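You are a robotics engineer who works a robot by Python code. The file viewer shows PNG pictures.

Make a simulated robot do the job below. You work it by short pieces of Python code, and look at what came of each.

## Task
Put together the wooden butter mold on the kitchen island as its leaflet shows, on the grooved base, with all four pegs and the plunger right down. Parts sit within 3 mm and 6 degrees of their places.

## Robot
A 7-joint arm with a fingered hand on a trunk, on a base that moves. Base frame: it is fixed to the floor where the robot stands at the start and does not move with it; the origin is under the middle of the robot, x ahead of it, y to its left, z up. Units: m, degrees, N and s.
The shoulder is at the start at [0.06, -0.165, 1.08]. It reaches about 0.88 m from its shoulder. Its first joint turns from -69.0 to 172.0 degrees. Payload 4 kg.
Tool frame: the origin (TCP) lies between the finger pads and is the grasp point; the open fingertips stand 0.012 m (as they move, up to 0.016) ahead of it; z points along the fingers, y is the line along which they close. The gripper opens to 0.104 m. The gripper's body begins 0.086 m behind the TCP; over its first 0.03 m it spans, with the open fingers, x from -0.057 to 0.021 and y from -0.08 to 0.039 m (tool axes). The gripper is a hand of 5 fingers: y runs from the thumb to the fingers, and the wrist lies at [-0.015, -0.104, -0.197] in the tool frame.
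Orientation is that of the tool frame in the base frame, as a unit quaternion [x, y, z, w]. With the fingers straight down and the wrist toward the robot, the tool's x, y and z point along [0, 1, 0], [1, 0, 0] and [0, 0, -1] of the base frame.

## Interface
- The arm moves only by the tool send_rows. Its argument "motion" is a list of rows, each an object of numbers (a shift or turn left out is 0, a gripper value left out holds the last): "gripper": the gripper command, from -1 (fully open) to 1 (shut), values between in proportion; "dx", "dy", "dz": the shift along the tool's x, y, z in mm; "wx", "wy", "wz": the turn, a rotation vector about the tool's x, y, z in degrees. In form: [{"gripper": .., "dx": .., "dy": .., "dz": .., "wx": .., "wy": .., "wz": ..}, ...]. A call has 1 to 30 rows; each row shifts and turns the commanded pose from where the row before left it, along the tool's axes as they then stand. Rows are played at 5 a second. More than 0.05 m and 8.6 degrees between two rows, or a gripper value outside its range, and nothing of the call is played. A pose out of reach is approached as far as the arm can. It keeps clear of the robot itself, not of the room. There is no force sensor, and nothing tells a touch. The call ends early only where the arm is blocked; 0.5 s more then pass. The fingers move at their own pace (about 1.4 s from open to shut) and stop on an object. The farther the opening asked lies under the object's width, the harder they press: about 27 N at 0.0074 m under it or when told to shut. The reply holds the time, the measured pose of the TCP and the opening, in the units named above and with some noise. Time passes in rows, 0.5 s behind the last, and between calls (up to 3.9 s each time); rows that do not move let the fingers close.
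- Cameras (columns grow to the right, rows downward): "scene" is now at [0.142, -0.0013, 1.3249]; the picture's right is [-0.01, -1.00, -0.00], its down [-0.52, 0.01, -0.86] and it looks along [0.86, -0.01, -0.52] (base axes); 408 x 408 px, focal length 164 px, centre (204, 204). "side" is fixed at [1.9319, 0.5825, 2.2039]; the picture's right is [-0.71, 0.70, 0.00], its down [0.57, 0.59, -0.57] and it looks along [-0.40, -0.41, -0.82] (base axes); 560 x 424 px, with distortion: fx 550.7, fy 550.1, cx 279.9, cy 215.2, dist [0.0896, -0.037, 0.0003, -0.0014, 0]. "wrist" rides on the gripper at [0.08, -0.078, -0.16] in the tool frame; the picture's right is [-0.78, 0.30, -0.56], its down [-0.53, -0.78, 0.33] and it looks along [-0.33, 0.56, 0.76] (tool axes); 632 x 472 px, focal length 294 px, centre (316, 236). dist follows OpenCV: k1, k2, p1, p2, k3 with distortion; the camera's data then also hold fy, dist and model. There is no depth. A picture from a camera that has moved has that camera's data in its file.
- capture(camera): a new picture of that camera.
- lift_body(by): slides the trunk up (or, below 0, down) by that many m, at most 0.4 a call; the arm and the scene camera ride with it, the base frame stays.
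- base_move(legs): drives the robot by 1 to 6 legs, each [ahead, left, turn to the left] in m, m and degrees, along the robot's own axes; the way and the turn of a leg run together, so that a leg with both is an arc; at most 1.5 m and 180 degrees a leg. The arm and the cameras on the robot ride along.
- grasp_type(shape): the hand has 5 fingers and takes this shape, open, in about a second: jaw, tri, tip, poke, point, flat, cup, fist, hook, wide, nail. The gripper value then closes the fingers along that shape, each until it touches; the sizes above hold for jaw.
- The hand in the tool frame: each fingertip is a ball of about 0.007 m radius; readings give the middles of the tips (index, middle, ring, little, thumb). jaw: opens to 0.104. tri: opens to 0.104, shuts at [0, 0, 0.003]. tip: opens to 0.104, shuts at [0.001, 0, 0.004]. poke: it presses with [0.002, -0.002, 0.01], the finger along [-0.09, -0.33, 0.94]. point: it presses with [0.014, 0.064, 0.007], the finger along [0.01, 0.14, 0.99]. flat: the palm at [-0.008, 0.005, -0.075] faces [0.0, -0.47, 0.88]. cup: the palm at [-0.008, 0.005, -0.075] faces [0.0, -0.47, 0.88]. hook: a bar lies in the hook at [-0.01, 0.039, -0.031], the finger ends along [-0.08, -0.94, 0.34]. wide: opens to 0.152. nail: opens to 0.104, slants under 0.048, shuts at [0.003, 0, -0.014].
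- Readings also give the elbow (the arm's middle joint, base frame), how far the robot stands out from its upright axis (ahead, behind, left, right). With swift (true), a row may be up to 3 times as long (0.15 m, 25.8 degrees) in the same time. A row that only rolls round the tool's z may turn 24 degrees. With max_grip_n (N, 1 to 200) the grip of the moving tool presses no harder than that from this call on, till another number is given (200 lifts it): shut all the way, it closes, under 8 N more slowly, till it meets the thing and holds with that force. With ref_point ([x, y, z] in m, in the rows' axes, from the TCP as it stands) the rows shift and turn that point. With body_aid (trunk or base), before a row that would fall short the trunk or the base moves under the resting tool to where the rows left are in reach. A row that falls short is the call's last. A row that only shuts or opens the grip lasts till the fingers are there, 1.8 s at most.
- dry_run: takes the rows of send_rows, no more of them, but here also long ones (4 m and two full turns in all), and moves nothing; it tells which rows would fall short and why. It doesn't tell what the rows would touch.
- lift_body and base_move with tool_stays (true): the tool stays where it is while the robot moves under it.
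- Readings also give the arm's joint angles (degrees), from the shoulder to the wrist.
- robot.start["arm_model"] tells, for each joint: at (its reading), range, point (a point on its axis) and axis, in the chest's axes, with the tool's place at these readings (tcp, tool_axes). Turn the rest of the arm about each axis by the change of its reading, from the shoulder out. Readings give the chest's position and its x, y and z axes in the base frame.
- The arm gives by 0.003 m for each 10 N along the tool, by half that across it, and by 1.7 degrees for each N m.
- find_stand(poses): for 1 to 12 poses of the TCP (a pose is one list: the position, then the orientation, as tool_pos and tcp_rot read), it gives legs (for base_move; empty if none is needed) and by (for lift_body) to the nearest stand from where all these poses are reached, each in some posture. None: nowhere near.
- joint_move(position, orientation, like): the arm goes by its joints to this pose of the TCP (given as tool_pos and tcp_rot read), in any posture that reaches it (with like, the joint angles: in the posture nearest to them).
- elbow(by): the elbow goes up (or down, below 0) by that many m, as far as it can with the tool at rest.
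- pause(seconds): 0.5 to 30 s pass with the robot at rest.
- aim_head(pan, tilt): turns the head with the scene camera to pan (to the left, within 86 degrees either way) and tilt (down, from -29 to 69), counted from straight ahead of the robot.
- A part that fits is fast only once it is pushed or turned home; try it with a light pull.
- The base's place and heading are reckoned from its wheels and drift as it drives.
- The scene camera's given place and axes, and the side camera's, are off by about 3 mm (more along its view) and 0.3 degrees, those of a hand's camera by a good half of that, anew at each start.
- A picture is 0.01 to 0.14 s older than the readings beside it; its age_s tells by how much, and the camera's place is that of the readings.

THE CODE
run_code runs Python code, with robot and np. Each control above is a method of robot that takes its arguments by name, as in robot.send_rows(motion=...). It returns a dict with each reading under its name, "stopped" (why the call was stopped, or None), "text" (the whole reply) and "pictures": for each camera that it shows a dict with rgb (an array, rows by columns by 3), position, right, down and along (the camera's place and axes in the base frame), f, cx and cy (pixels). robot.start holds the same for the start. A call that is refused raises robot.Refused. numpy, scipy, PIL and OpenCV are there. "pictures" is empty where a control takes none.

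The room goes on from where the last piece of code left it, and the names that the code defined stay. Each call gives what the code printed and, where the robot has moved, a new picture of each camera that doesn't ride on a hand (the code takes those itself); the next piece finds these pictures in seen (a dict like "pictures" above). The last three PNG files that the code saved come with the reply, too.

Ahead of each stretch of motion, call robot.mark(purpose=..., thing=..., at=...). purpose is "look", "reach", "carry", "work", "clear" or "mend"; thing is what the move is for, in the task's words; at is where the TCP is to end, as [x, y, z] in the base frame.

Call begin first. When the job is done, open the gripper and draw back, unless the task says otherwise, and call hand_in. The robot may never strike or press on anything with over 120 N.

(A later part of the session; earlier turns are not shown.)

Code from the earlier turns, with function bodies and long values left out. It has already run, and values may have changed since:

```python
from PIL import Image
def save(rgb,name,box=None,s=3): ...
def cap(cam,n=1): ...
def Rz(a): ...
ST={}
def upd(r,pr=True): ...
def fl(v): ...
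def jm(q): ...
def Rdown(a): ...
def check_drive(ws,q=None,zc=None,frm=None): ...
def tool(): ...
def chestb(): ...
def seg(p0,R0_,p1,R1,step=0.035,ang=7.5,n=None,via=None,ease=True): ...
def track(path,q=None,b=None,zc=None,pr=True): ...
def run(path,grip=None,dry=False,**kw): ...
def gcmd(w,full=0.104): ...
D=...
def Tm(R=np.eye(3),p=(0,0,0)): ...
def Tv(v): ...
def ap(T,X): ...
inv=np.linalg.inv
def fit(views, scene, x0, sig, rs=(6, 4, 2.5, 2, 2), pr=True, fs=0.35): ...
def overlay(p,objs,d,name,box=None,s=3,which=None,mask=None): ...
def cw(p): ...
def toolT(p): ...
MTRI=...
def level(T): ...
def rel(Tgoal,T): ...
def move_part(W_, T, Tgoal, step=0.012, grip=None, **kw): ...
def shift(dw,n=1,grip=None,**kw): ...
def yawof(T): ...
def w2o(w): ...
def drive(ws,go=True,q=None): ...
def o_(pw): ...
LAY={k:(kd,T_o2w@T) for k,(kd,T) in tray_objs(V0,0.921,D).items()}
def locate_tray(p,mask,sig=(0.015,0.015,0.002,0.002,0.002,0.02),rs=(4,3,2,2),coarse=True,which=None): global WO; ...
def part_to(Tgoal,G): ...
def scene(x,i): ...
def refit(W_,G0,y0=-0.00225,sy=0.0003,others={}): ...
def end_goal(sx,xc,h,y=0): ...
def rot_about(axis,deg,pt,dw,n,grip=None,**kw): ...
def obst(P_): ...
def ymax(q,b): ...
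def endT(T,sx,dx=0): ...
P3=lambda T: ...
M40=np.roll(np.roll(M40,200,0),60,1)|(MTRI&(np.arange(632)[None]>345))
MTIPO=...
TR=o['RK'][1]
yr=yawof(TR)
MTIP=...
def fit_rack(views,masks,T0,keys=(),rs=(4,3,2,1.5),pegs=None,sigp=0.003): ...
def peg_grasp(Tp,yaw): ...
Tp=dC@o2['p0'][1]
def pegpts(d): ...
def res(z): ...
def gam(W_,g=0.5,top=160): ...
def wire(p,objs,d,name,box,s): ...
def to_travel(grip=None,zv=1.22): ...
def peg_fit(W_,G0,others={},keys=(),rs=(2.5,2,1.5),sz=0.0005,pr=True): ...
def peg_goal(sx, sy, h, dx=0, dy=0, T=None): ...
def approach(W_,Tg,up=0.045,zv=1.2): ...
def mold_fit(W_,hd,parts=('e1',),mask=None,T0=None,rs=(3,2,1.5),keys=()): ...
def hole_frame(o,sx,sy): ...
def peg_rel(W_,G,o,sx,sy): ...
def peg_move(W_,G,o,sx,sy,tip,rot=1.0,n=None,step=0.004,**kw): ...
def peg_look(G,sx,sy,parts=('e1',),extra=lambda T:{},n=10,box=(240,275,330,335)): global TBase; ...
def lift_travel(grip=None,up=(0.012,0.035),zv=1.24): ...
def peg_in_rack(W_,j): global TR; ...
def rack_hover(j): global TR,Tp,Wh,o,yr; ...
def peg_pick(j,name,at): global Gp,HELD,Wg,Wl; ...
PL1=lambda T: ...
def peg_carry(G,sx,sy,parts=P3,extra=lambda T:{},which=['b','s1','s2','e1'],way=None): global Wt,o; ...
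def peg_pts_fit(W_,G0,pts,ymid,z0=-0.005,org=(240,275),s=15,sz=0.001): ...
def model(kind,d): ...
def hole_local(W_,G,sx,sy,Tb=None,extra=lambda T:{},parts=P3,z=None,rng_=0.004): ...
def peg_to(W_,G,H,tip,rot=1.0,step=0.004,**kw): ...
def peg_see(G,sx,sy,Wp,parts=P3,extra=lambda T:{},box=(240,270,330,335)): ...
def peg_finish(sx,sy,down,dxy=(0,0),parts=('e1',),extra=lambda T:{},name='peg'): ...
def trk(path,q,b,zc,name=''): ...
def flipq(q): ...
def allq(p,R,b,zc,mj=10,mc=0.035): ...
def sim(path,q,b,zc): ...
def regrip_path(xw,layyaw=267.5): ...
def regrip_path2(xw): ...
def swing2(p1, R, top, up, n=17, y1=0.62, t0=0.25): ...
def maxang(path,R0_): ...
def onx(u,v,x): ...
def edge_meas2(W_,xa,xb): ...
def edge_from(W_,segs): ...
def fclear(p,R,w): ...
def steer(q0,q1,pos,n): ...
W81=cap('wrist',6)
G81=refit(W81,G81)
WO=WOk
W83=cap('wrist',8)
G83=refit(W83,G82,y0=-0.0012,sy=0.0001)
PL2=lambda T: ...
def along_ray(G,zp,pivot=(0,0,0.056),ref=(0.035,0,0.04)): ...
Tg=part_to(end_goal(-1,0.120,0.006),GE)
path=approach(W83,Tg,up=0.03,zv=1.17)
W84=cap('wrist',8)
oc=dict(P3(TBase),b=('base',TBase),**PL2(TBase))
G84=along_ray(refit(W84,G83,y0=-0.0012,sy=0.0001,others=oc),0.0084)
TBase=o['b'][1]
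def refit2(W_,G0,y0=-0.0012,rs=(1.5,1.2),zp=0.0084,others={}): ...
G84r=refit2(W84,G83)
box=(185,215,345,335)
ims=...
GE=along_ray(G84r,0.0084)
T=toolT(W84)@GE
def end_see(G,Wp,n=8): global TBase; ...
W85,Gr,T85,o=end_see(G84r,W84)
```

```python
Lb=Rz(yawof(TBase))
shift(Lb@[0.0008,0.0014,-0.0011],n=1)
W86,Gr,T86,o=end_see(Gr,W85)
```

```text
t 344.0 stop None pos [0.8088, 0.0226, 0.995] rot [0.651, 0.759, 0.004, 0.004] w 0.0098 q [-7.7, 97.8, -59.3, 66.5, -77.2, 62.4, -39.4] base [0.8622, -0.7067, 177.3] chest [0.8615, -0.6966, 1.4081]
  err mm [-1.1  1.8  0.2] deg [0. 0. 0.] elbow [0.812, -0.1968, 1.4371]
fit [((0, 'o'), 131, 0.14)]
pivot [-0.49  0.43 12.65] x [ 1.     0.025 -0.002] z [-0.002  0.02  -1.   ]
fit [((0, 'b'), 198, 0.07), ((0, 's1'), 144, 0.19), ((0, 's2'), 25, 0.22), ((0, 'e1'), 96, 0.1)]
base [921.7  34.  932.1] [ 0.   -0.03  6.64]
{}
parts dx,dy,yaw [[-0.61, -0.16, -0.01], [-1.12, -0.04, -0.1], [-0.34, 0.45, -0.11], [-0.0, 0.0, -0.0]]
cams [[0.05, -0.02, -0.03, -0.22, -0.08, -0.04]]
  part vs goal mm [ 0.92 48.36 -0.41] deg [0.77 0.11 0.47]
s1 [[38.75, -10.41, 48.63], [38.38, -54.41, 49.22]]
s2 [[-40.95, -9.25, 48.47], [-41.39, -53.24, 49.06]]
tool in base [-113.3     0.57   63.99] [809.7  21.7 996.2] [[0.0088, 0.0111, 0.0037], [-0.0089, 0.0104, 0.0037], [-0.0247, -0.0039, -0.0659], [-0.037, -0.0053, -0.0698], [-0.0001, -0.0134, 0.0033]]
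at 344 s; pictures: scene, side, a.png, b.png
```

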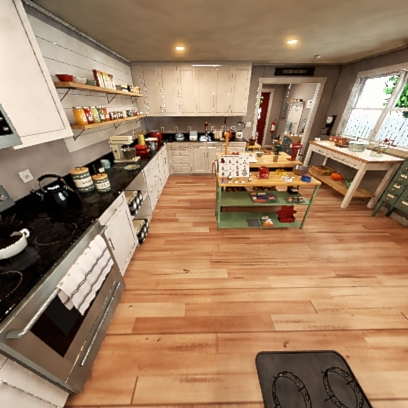

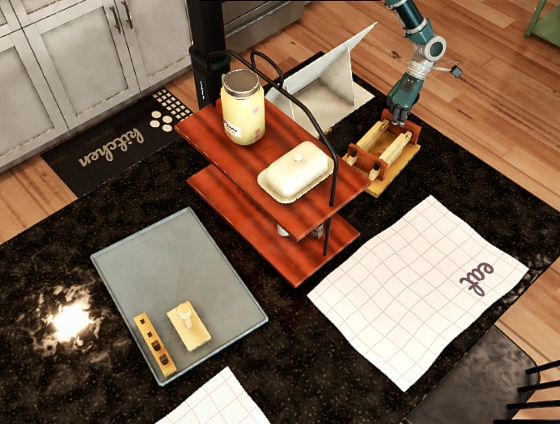

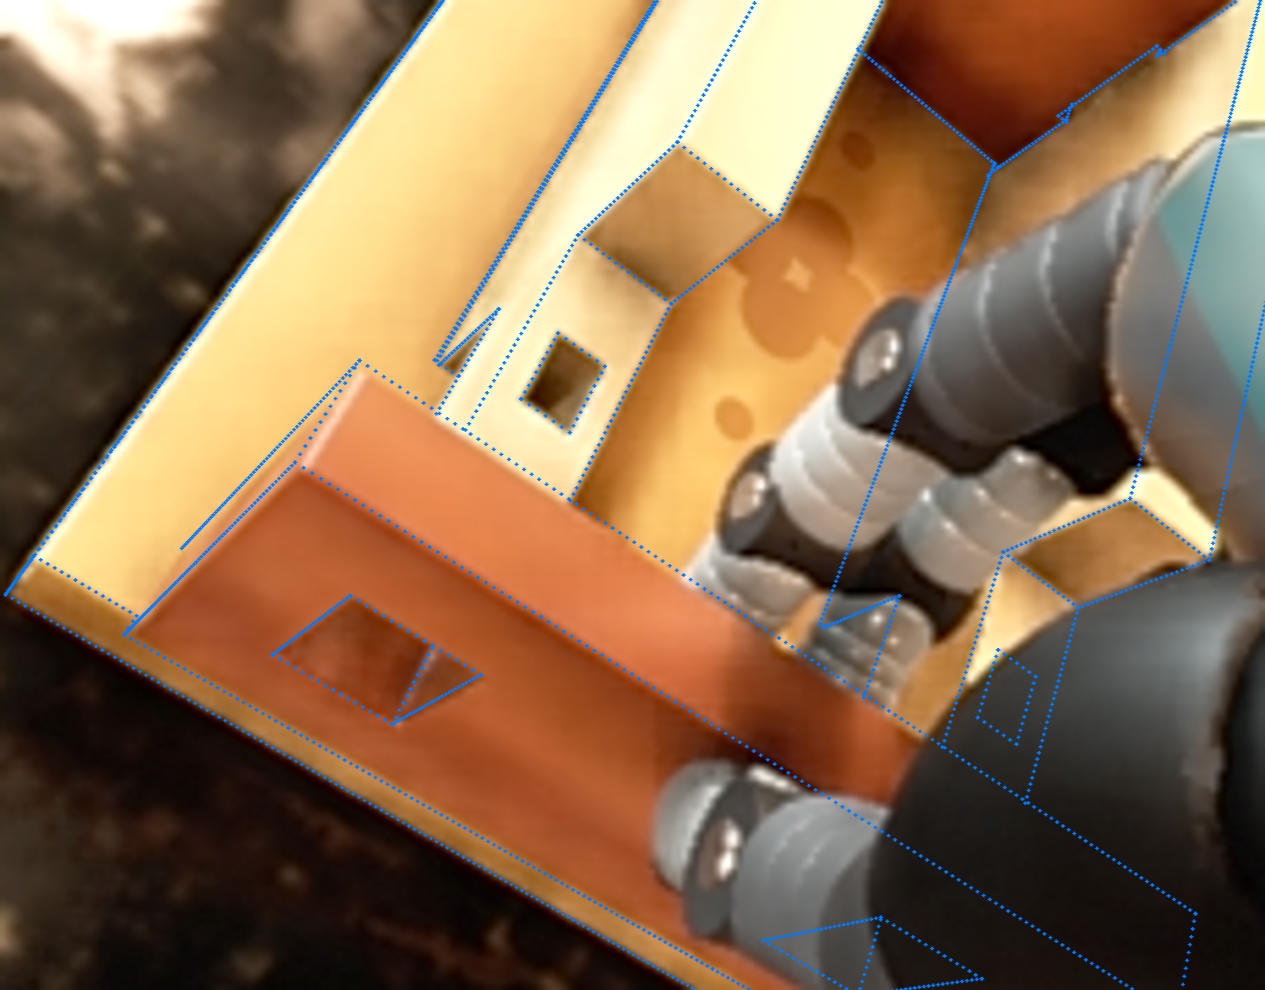

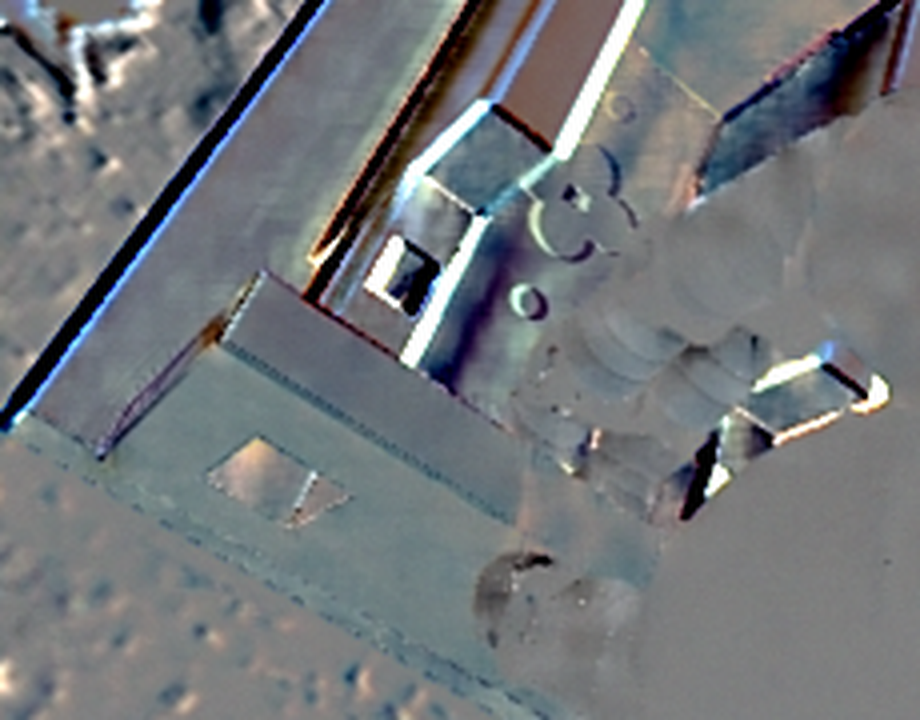

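```python
robot.mark(purpose='work',thing='second end board, slide onto the tenons',at=fl(tool()[0]+Lb@[0.048,0,0]))
shift(Lb@[0.0085,-0.0005,0.0001],n=4)
W87,Gr,T87,o=end_see(Gr,W86)
```

```text
t 345.1 stop None pos [0.8174, 0.0221, 0.9953] rot [0.651, 0.759, 0.004, 0.004] w 0.0099 q [-8.2, 98.4, -60.9, 66.9, -75.8, 60.7, -40.0] base [0.8622, -0.7067, 177.3] chest [0.8615, -0.6966, 1.4081]
  err mm [ 0.1 -1.   0.2] deg [0. 0. 0.] elbow [0.8092, -0.1983, 1.4378]
fit [((0, 'o'), 79, 0.15)]
pivot [-1.02  0.4  12.86] x [ 1.    -0.001  0.001] z [ 0.001  0.028 -1.   ]
fit [((0, 'b'), 252, 0.12), ((0, 's1'), 133, 0.21), ((0, 's2'), 21, 0.26), ((0, 'e1'), 92, 0.07)]
base [918.7  34.5 930.2] [-0.   -0.05  6.55]
{}
parts dx,dy,yaw [[0.24, -0.27, 0.15], [-0.64, -0.15, -0.09], [0.13, 0.49, -0.06], [0.0, 0.0, 0.0]]
cams [[0.07, -0.06, -0.0, -0.56, -0.18, -0.03]]
  part vs goal mm [-0.1  40.3   0.53] deg [1.52 0.29 1.96]
s1 [[39.19, -3.63, 47.76], [37.8, -47.59, 48.92]]
s2 [[-40.18, -0.03, 47.3], [-41.75, -43.99, 48.47]]
tool in base [-104.39    0.22   64.91] [816.6  23.6 995.7] [[0.0088, 0.0111, 0.0037], [-0.0089, 0.0104, 0.0037], [-0.0247, -0.0039, -0.0659], [-0.037, -0.0053, -0.0698], [-0.001, -0.0112, 0.0029]]
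at 345 s; pictures: scene, side, a.png, b.png
```

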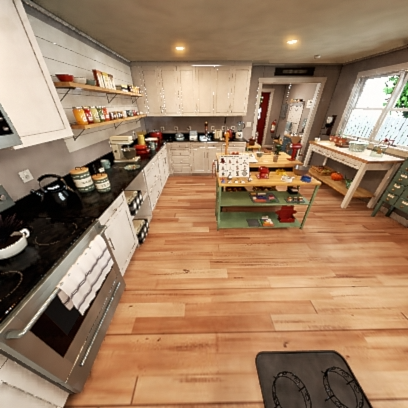

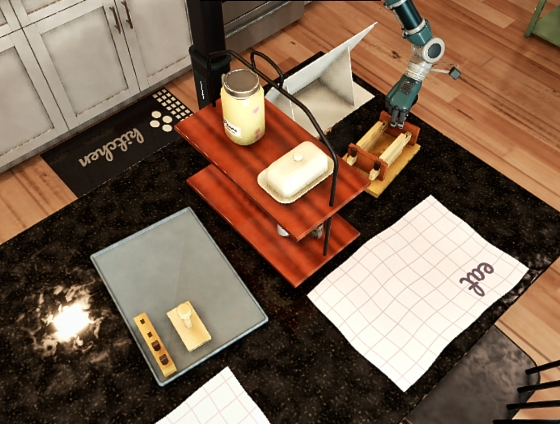

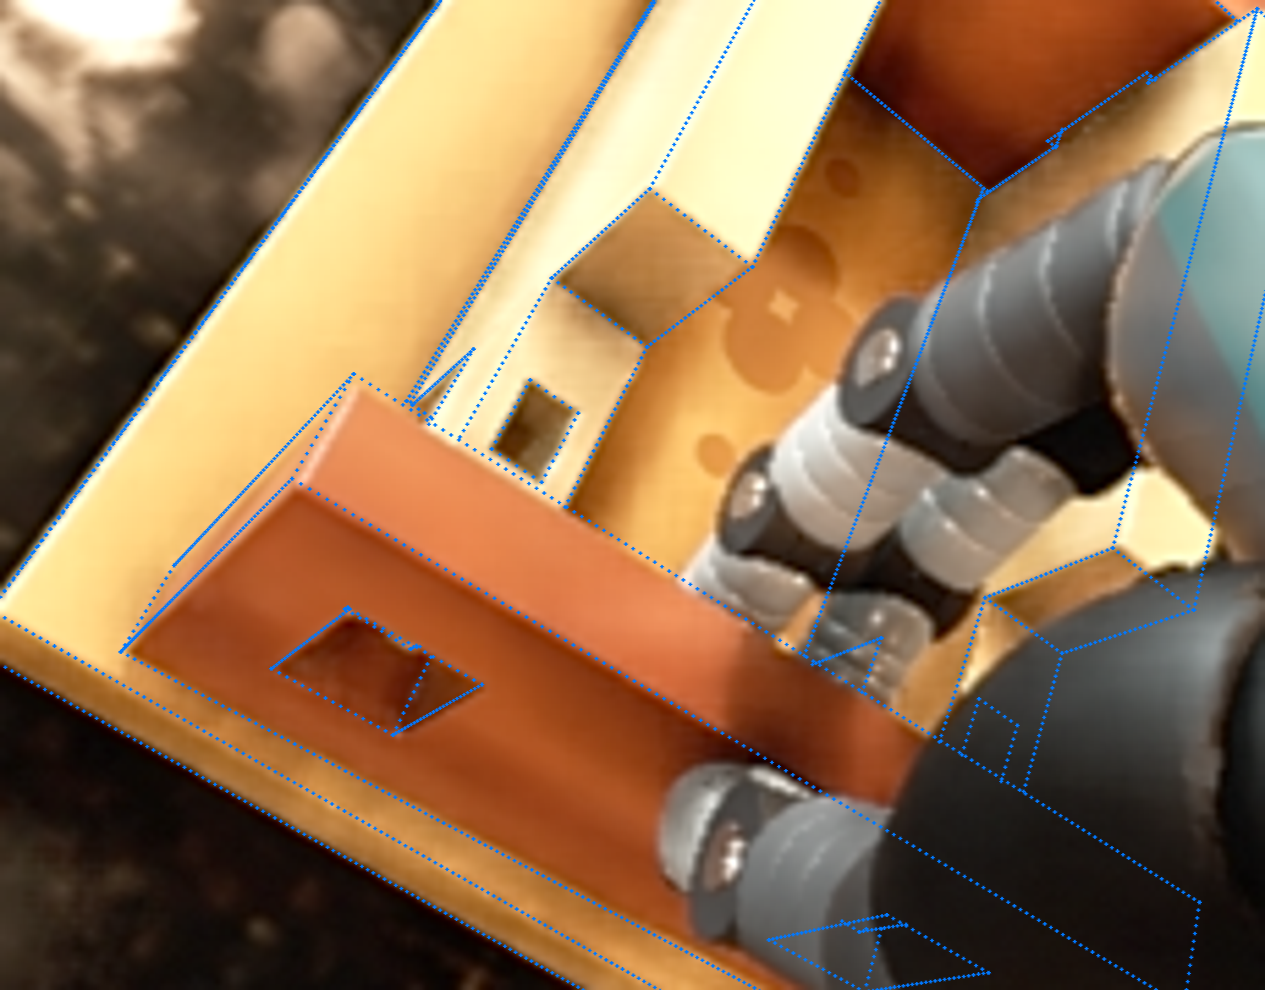

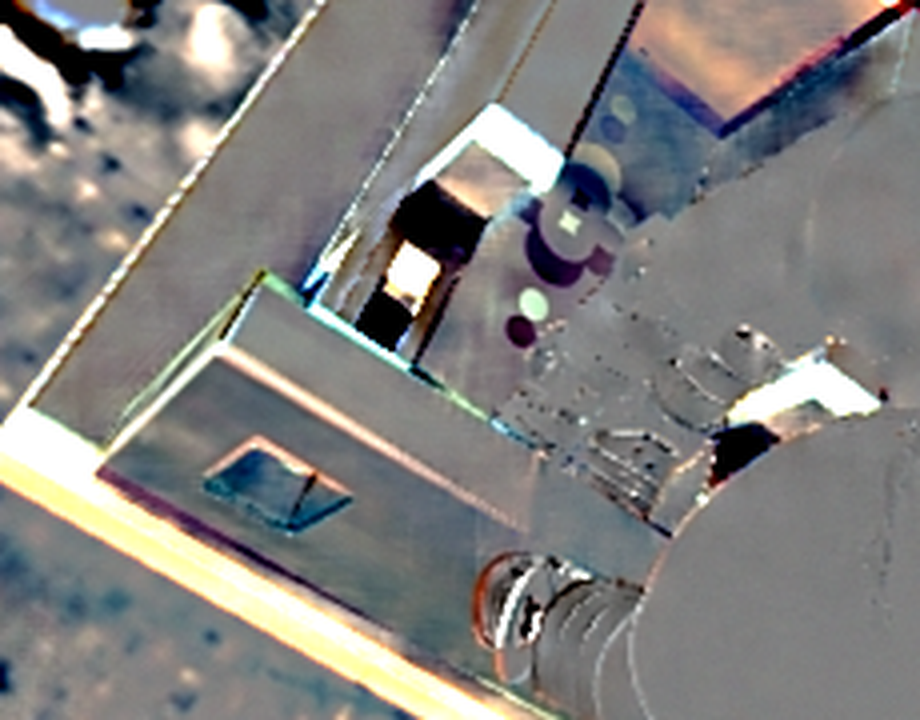

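```python
p,R=tool();rv=Lb@np.array([0,-1.2,-1.9]);ang=np.linalg.norm(rv)
rot_about(rv/ang,ang,p+[0,0,-0.029],Lb@[0.013,-0.0003,0.0002],5)
W88,Gr,T88,o=end_see(refit2(W87,Gr,rs=(2.5,1.5)),W87)
```

```text
t 346.9 stop None pos [0.829, 0.0237, 0.9954] rot [0.662, 0.749, 0.011, 0.011] w 0.0099 q [-8.8, 98.1, -61.7, 65.9, -74.7, 61.2, -39.8] base [0.8622, -0.7067, 177.3] chest [0.8615, -0.6966, 1.4081]
  err mm [-0.7  0.4 -0.1] deg [-0.05  0.06  0.2 ] elbow [0.8128, -0.1978, 1.4374]
fit [((0, 'o'), 133, 0.14)]
pivot [-0.97  0.42 12.61] x [ 1.    -0.009 -0.001] z [-0.001  0.029 -1.   ]
fit [((0, 'o'), 129, 0.12)]
pivot [-0.95  0.63 12.92] x [ 1.    -0.009 -0.002] z [-0.001  0.043 -0.999]
fit [((0, 'b'), 284, 0.12), ((0, 's1'), 130, 0.23), ((0, 's2'), 18, 0.28), ((0, 'e1'), 92, 0.06)]
base [920.2  33.3 931.2] [ 0.   -0.04  6.56]
{}
parts dx,dy,yaw [[0.19, -0.27, 0.23], [-0.59, -0.06, -0.05], [0.02, 0.59, -0.07], [0.0, 0.0, 0.0]]
cams [[-0.02, -0.07, -0.01, -0.52, -0.14, -0.05]]
  part vs goal mm [-0.39 26.81  0.04] deg [1.16 0.09 0.78]
s1 [[39.77, 10.43, 47.82], [39.35, -33.56, 48.71]]
s2 [[-39.49, 12.29, 47.67], [-40.13, -31.7, 48.55]]
tool in base [-91.64  -0.42  64.45] [830.7  23.  996.2] [[0.0088, 0.0111, 0.0037], [-0.0089, 0.0104, 0.0037], [-0.0247, -0.0039, -0.0659], [-0.037, -0.0053, -0.0698], [-0.001, -0.0112, 0.0029]]
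at 347 s; pictures: scene, side, a.png, b.png
```

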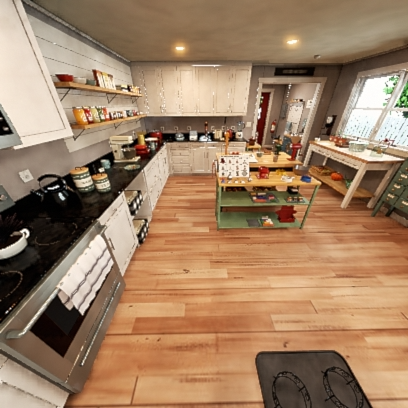

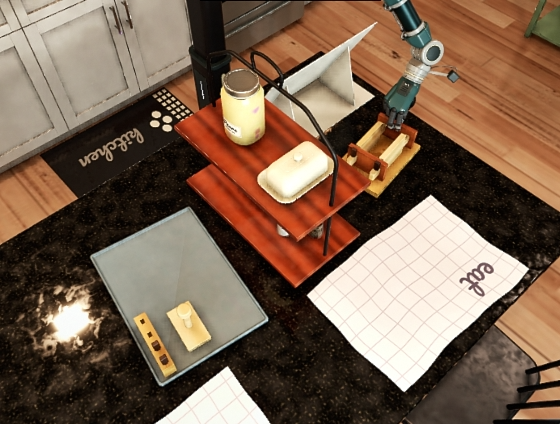

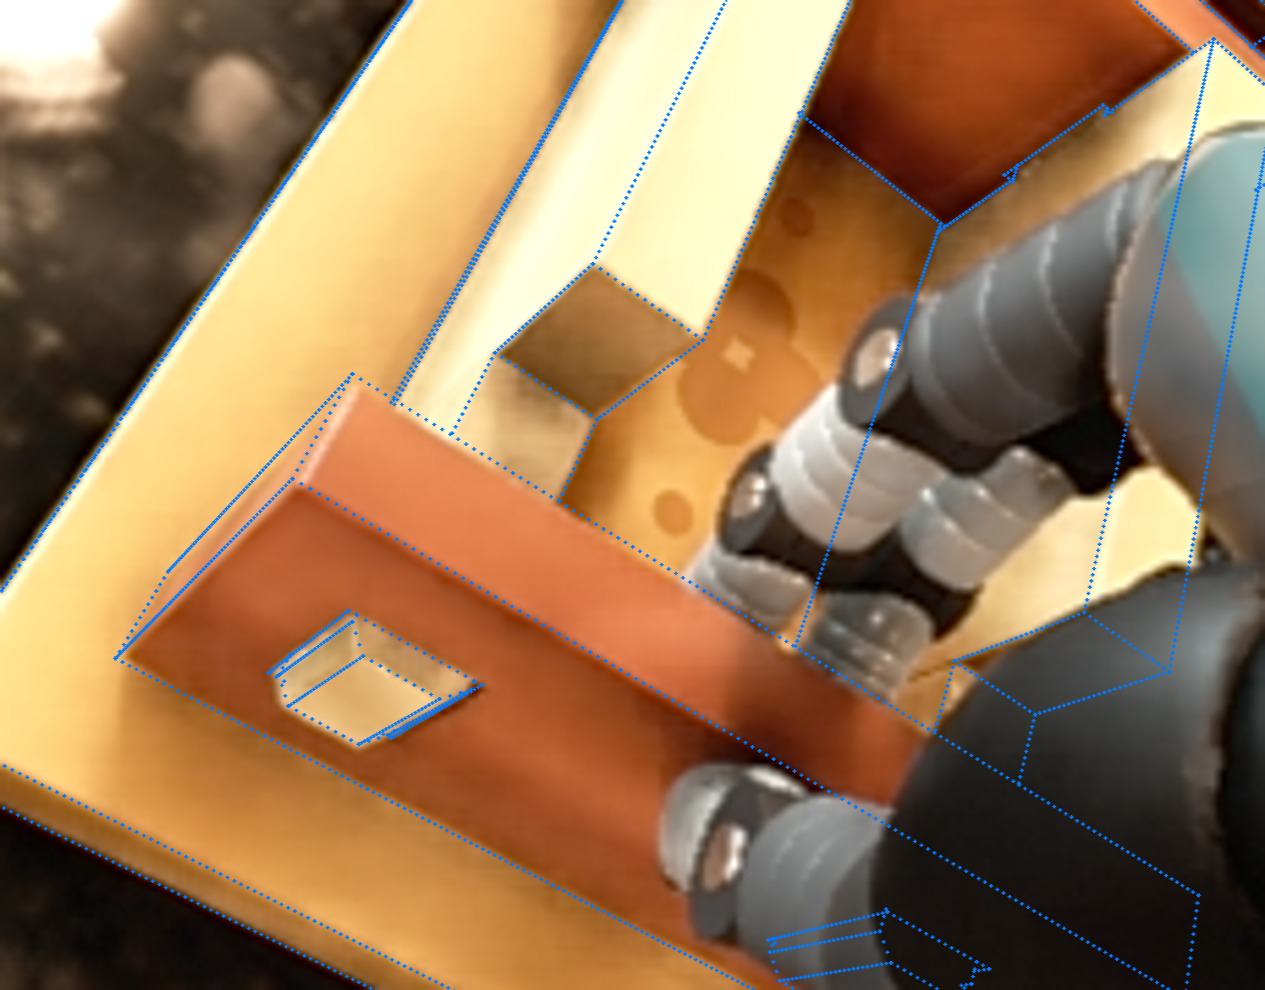

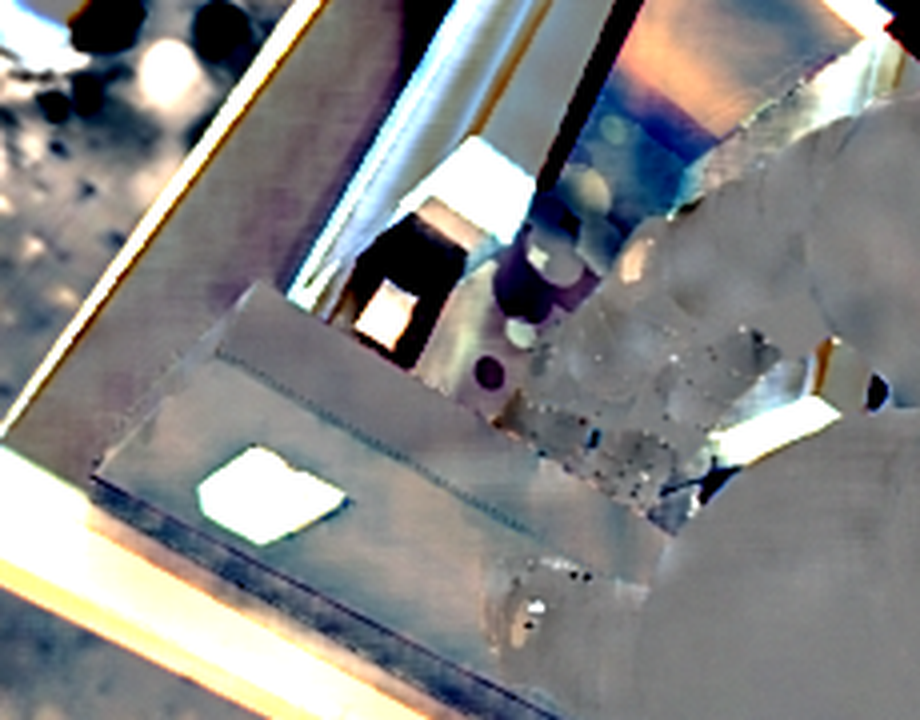

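```python
p,R=tool();rv=Lb@np.array([0,-1.3,-1.1]);ang=np.linalg.norm(rv)
rot_about(rv/ang,ang,p+[0,0,-0.029],Lb@[0.0252,0.0,0.0001],7)
W89,Gr,T89,o=end_see(Gr,W88)
```

```text
t 348.6 stop None pos [0.8549, 0.0256, 0.9946] rot [0.672, 0.74, 0.022, 0.02] w 0.0099 q [-10.1, 98.3, -64.4, 65.0, -72.1, 59.8, -40.5] base [0.8622, -0.7067, 177.3] chest [0.8616, -0.6964, 1.4081]
  err mm [ 1.5 -1.  -0.9] deg [ 0.13 -0.32 -0.44] elbow [0.8134, -0.1968, 1.439]
fit [((0, 'o'), 117, 0.14)]
pivot [-1.02  0.72 13.08] x [ 1.    -0.023 -0.004] z [-0.002  0.067 -0.998]
fit [((0, 'b'), 319, 0.12), ((0, 's1'), 180, 0.16), ((0, 's2'), 25, 0.12), ((0, 'e1'), 79, 0.05)]
base [921.2  35.5 933.3] [-0.01 -0.02  6.83]
{}
parts dx,dy,yaw [[-0.51, -0.31, 0.18], [-0.6, -0.4, 0.13], [-0.97, 0.54, -0.51], [0.0, -0.0, -0.0]]
cams [[0.02, 0.01, 0.05, -0.04, -0.36, 0.02]]
  part vs goal mm [-0.83  0.29 -1.12] deg [ 0.61 -0.31  0.04]
s1 [[40.49, 37.71, 48.51], [40.6, -6.28, 48.97]]
s2 [[-39.51, 37.86, 48.94], [-39.44, -6.14, 49.4]]
tool in base [-65.99  -1.29  63.33] [856.3  25.5 997.4] [[0.0088, 0.0111, 0.0037], [-0.0089, 0.0104, 0.0037], [-0.0247, -0.0039, -0.0659], [-0.037, -0.0053, -0.0698], [-0.001, -0.0112, 0.0029]]
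at 349 s; pictures: scene, side, a.png, b.png
```

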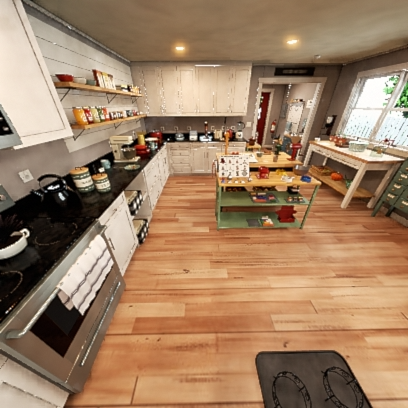

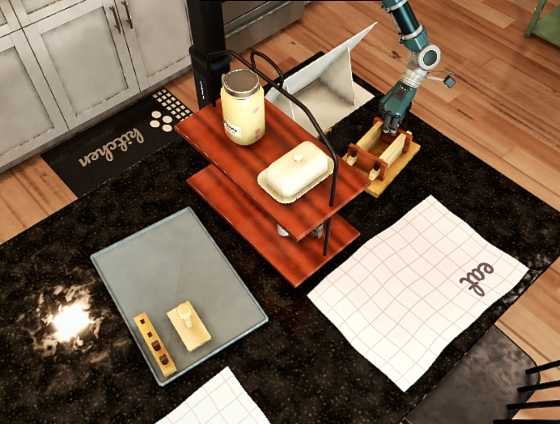

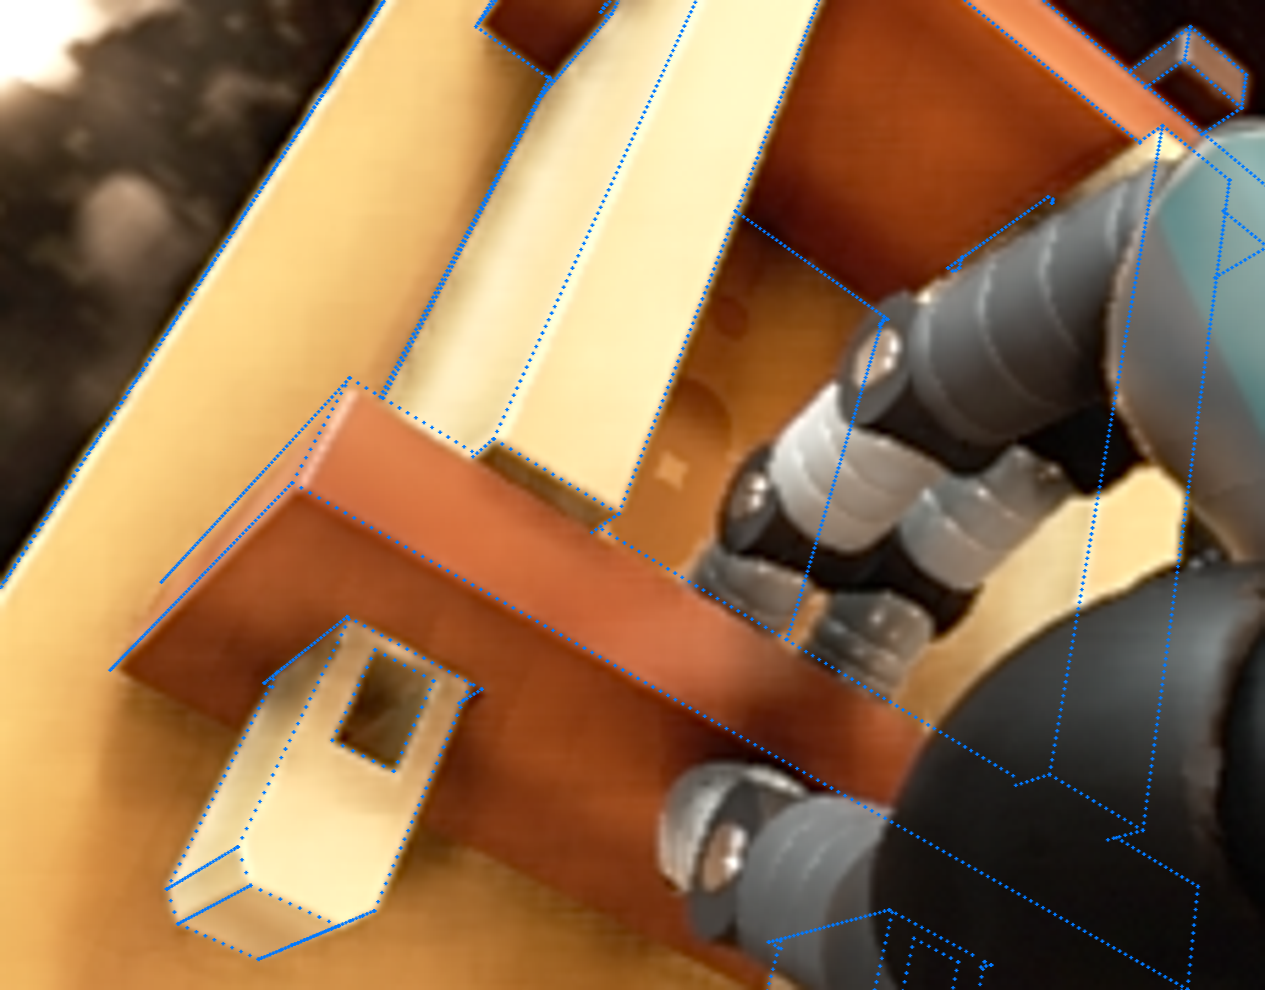

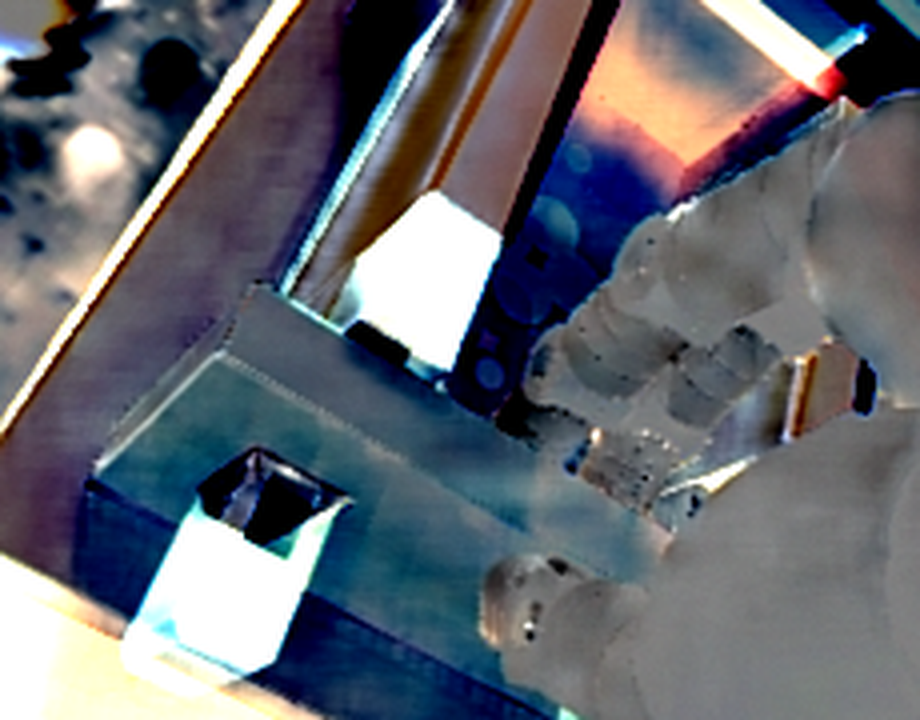

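```python
shift(Lb@[0.0012,0,0],n=1)
robot.mark(purpose='clear',thing='second end board',at=fl(o_((0.80,-0.09,1.292))))
p,R=tool();p1=p+Lb@[-0.012,0,0.06]
run([(p,R),(p,R)]+seg(p,R,p1,Rdown(8),n=3,via=p+[0,0,0.04]),grip=gcmd(0.040));HELD=np.zeros((0,4))
W90=cap('wrist',10)
P4=lambda T:dict(P3(T),e2=('end',endT(T,-1)))
o=mold_fit(W90,PL2(TBase),parts=('e1','e2'),mask=M40);TBase=level(o['b'][1]);TBW=WO@TBase
wire(cw(gam(W90,0.7)),o,D,'a.png',(140,110,400,400),4)
save(gam(W90,0.7)['rgb'].clip(0,255),'b.png',(140,230,380,400),6)
```

```text
t 349.1 stop None pos [0.8547, 0.027, 0.9964] rot [0.671, 0.741, 0.022, 0.019] w 0.0099 q [-10.2, 98.3, -64.6, 64.9, -71.9, 59.6, -40.8] base [0.8622, -0.7067, 177.3] chest [0.8614, -0.6965, 1.4081]
  err mm [-1.4  1.3  1.8] deg [0.07 0.08 0.16] elbow [0.8134, -0.1968, 1.439]
t 351.7 stop None pos [0.8453, 0.0243, 1.0573] rot [0.656, 0.755, 0.002, 0.001] w 0.0396 q [-8.4, 109.3, -69.6, 73.9, -64.7, 55.2, -45.5] base [0.8622, -0.7067, 177.3] chest [0.8616, -0.6969, 1.4081]
  err mm [ 2.5 -1.3  0.9] deg [ 0.1  -0.24  0.03] elbow [0.8038, -0.2102, 1.4999]
fit [((0, 'b'), 266, 0.06), ((0, 's1'), 123, 0.16), ((0, 's2'), 21, 0.16), ((0, 'e1'), 63, 0.06), ((0, 'e2'), 108, 0.31)]
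base [921.5  33.8 933. ] [ 0.   -0.02  6.8 ]
{}
parts dx,dy,yaw [[0.28, -0.02, 0.12], [-0.46, -0.03, 0.11], [0.09, 0.73, -0.48], [-0.06, -0.95, -0.73]]
cams [[0.02, -0.04, -0.02, -0.05, -0.03, -0.02]]
at 352 s; pictures: scene, side, a.png, b.png
```

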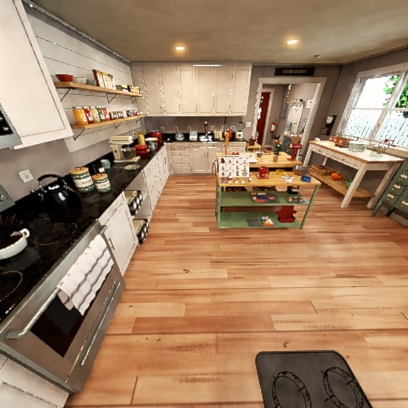

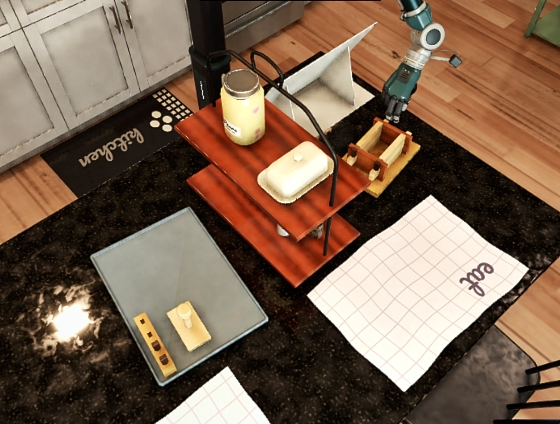

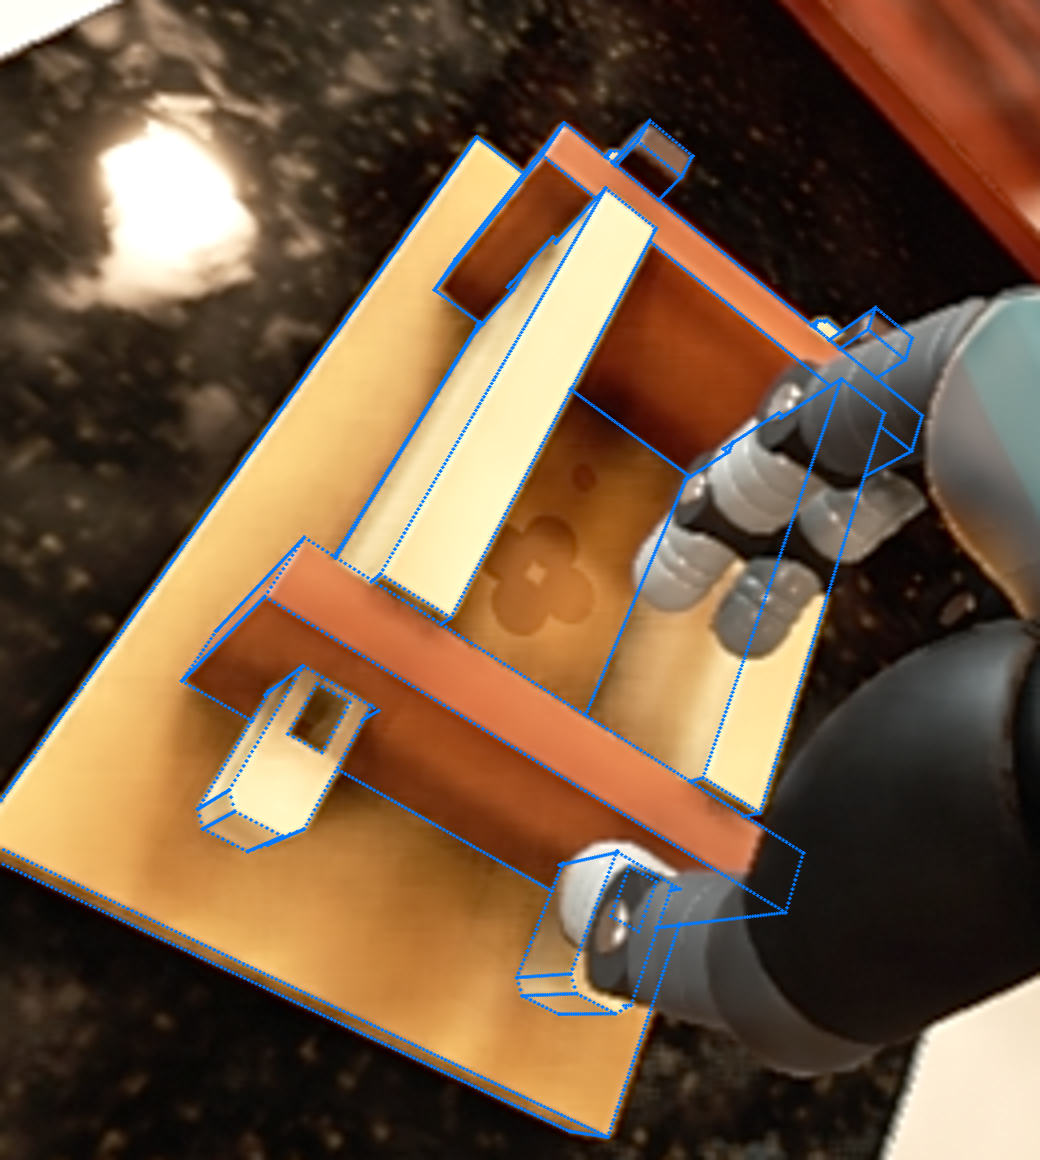

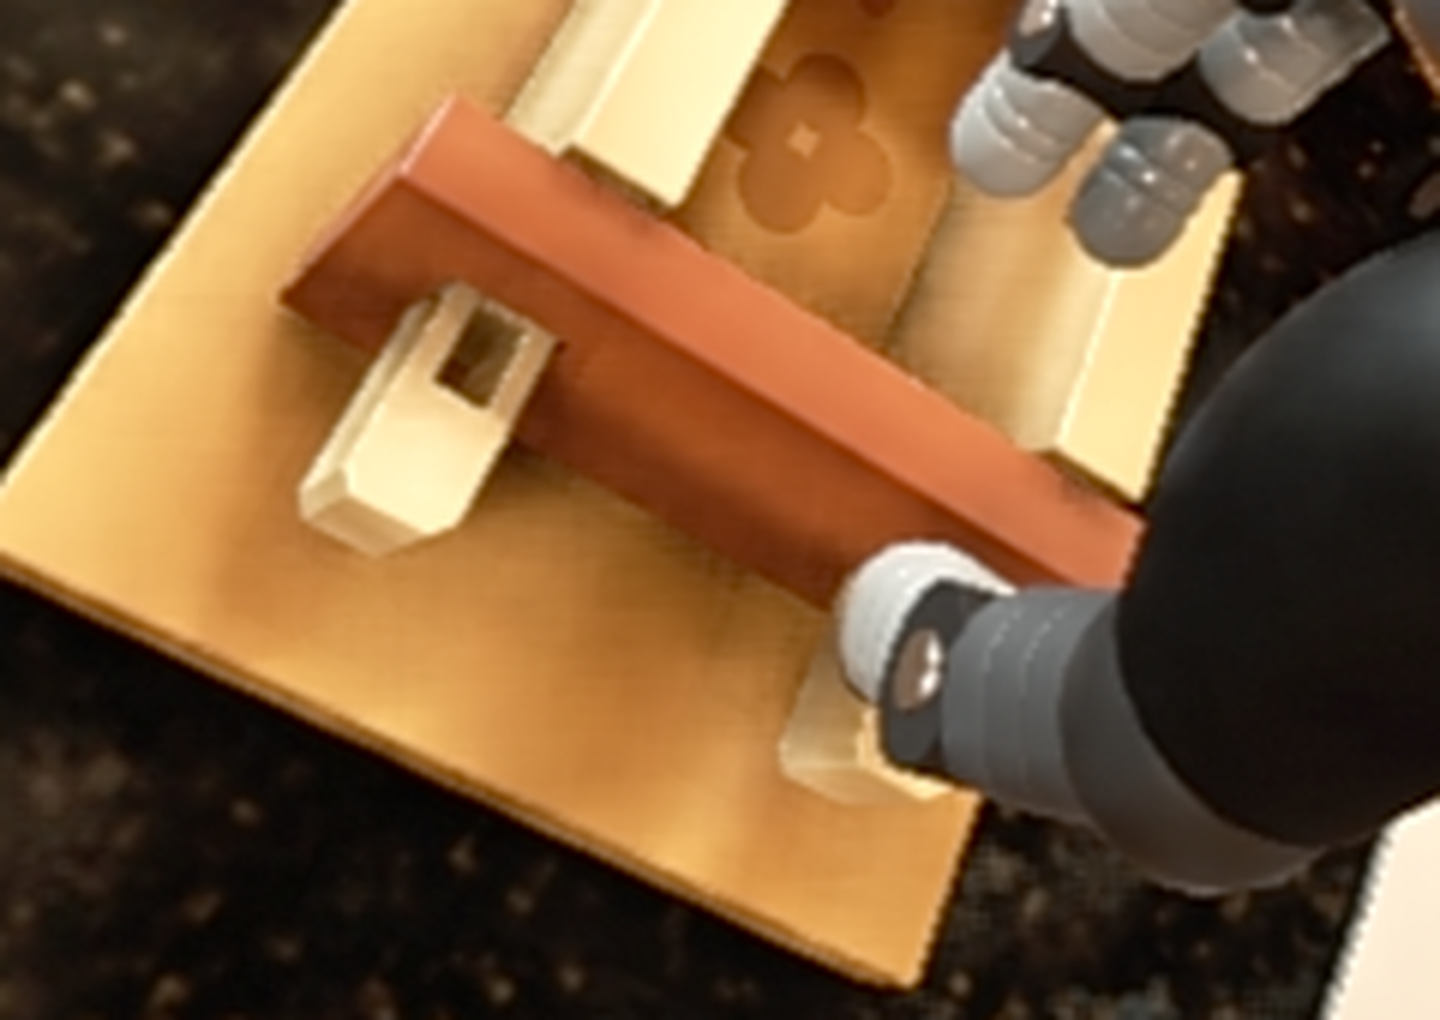

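```python
to_travel(grip=-1,zv=1.24)
robot.mark(purpose='reach',thing='third peg',at=fl(o_(ap(LAY['RK'][1],[0.02,0,0.067]))))
upd(robot.grasp_type(shape='tip'))
RS=(1.94,-0.765,178);TORACK=[(1.11,-1.06,177),(1.68,-1.08,177.5),RS]
legs=check_drive([w2o(w) for w in TORACK],frm=chestb()[0])
```

```text
track n 10 err 0.0 clear 0.141 ('leaf', 23) at 9 jm 3 qend [  6. 144. -58. 103. -67.  70. -53.]
t 354.2 stop None pos [0.7482, -0.0622, 1.2923] rot [0.53, 0.848, -0.001, 0.001] w 0.0966 q [8.1, 142.8, -58.2, 102.5, -69.4, 72.1, -52.4] base [0.8622, -0.7067, 177.3] chest [0.8612, -0.6986, 1.4086]
  err mm [ 0.2 -0.   0.3] deg [-0.16 -0.04  0.06] elbow [0.844, -0.319, 1.6656]
t 355.1 stop None pos [0.7481, -0.0627, 1.2924] rot [0.531, 0.847, -0.001, 0.0] w 0.0914 q [8.1, 142.9, -58.2, 102.5, -69.2, 72.1, -52.5] base [0.8622, -0.7067, 177.3] chest [0.8612, -0.6987, 1.4086]
leg [-0.234  0.317 -0.615] min clear 0.098 ('leaf', 23) at 7 base gap 0.058 ymin -1.028
leg [-0.57  -0.007  0.5  ] min clear 0.086 ('arch', 16) at 14 base gap 0.372 ymin -1.051
leg [-0.247 -0.325  0.5  ] min clear 0.153 ('arch', 16) at 0 base gap 0.044 ymin -1.051
at 355 s; pictures: scene, side
```

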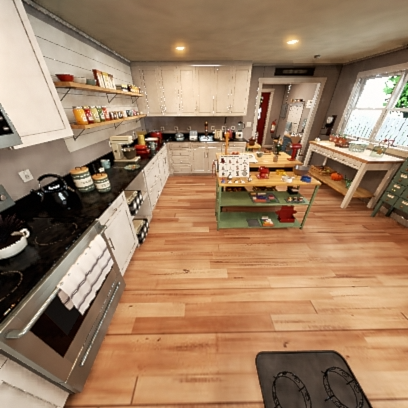

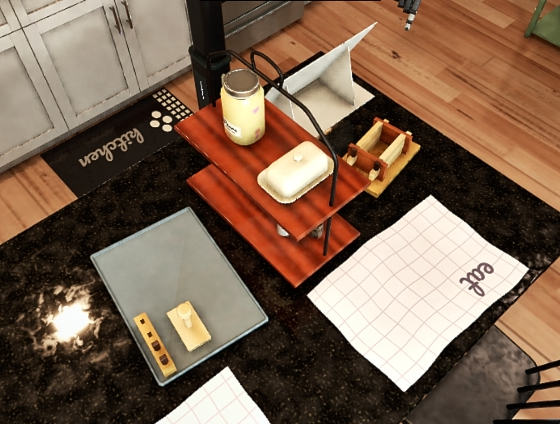

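```python
r=drive(TORACK)
_MT=MTIP;MTIP=MTIP|MTIPO
W_=cap('wrist',5);o=locate_tray(cw(W_),MTIP,which=['PL','RK'],sig=(0.015,0.015,0.0003,0.001,0.001,0.02));MTIP=_MT
def rack_hover2(j,o):
    global TR,Wh,Tp,yr
    TR=level(o['RK'][1]);TR[2,3]=0.922;yr=yawof(TR)
    pg=ap(TR,[(j-1.5)*0.04,0,0]);ph=np.array([pg[0],pg[1],1.018]);p,R=tool()
    path=seg(p,R,ph,Rdown(yr),step=0.04,via=[ph[0],ph[1]-0.01,1.16]);qs=track(path)
    if min(jm(q) for q in qs)<2.5 or min(abs(q[5]) for q in qs)<12: print('check first');return
    run(path,grip=gcmd(0.024));print(ST['fingertips'])
    Wh=cap('wrist',8);Tp=peg_in_rack(Wh,j)
overlay(cw(W_),o,D,'b.png',(0,170,220,380),4)
if not r['stopped']: rack_hover2(2,o)
```

```text
leg [-0.234  0.317 -0.615] min clear 0.098 ('leaf', 23) at 7 base gap 0.058 ymin -1.028
leg [-0.57  -0.007  0.5  ] min clear 0.086 ('arch', 16) at 14 base gap 0.372 ymin -1.051
leg [-0.247 -0.325  0.5  ] min clear 0.153 ('arch', 16) at 0 base gap 0.044 ymin -1.051
t 366.0 stop None pos [1.8027, -0.0998, 1.291] rot [0.531, 0.847, -0.002, 0.0] w 0.0976 q [8.3, 142.8, -58.3, 102.4, -69.2, 72.0, -52.5] base [1.9161, -0.7461, 177.2] chest [1.9182, -0.738, 1.409]
fit [((0, 'PL'), 78, 0.09), ((0, 'RK'), 99, 0.11)]
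  drift [ 6.2 -1.2  4.4] [ 0.    0.01 -0.28]
  robot in world [ 1.946 -0.764] 178.0
track n 10 err 0.0 clear 0.013 ('rack', 23) at 9 jm 8 qend [   1.  100.  -67.   68. -105.   27.  -78.]
t 370.8 stop None pos [1.7745, 0.0625, 1.0186] rot [0.096, 0.995, -0.003, 0.0] w 0.0228 q [2.8, 101.0, -69.3, 68.4, -104.6, 26.6, -78.5] base [1.9163, -0.746, 177.2] chest [1.9178, -0.7381, 1.4087]
  err mm [0.2 0.6 0.6] deg [-0.34  0.03  0.21] elbow [1.8763, -0.2396, 1.4531]
[[-0.0006, 0.0197, 0.0045], [-0.0094, -0.004, -0.0467], [-0.0253, -0.0068, -0.0554], [-0.0365, -0.0078, -0.0616], [0.0003, -0.02, 0.0031]]
fit [((0, 'RK'), 214, 0.12), ((0, 'p2'), 30, 0.18), ((0, 'p3'), 18, 0.14)]
rack [1769.2   43.3  922.5] 78.97 {}
pegs [[0.0, 0.0, -0.0], [0.0, -0.0, -0.0], [0.84, 0.21, -4.26], [0.81, 0.4, -5.07]]
cams [[-0.05, 0.1, 0.11, 0.22, 0.04, 0.05]]
peg in tool [ 1.9 -0.4 24.7] [-0.075  0.997  0.   ]
at 371 s; pictures: scene, side, b.png, a.png
```

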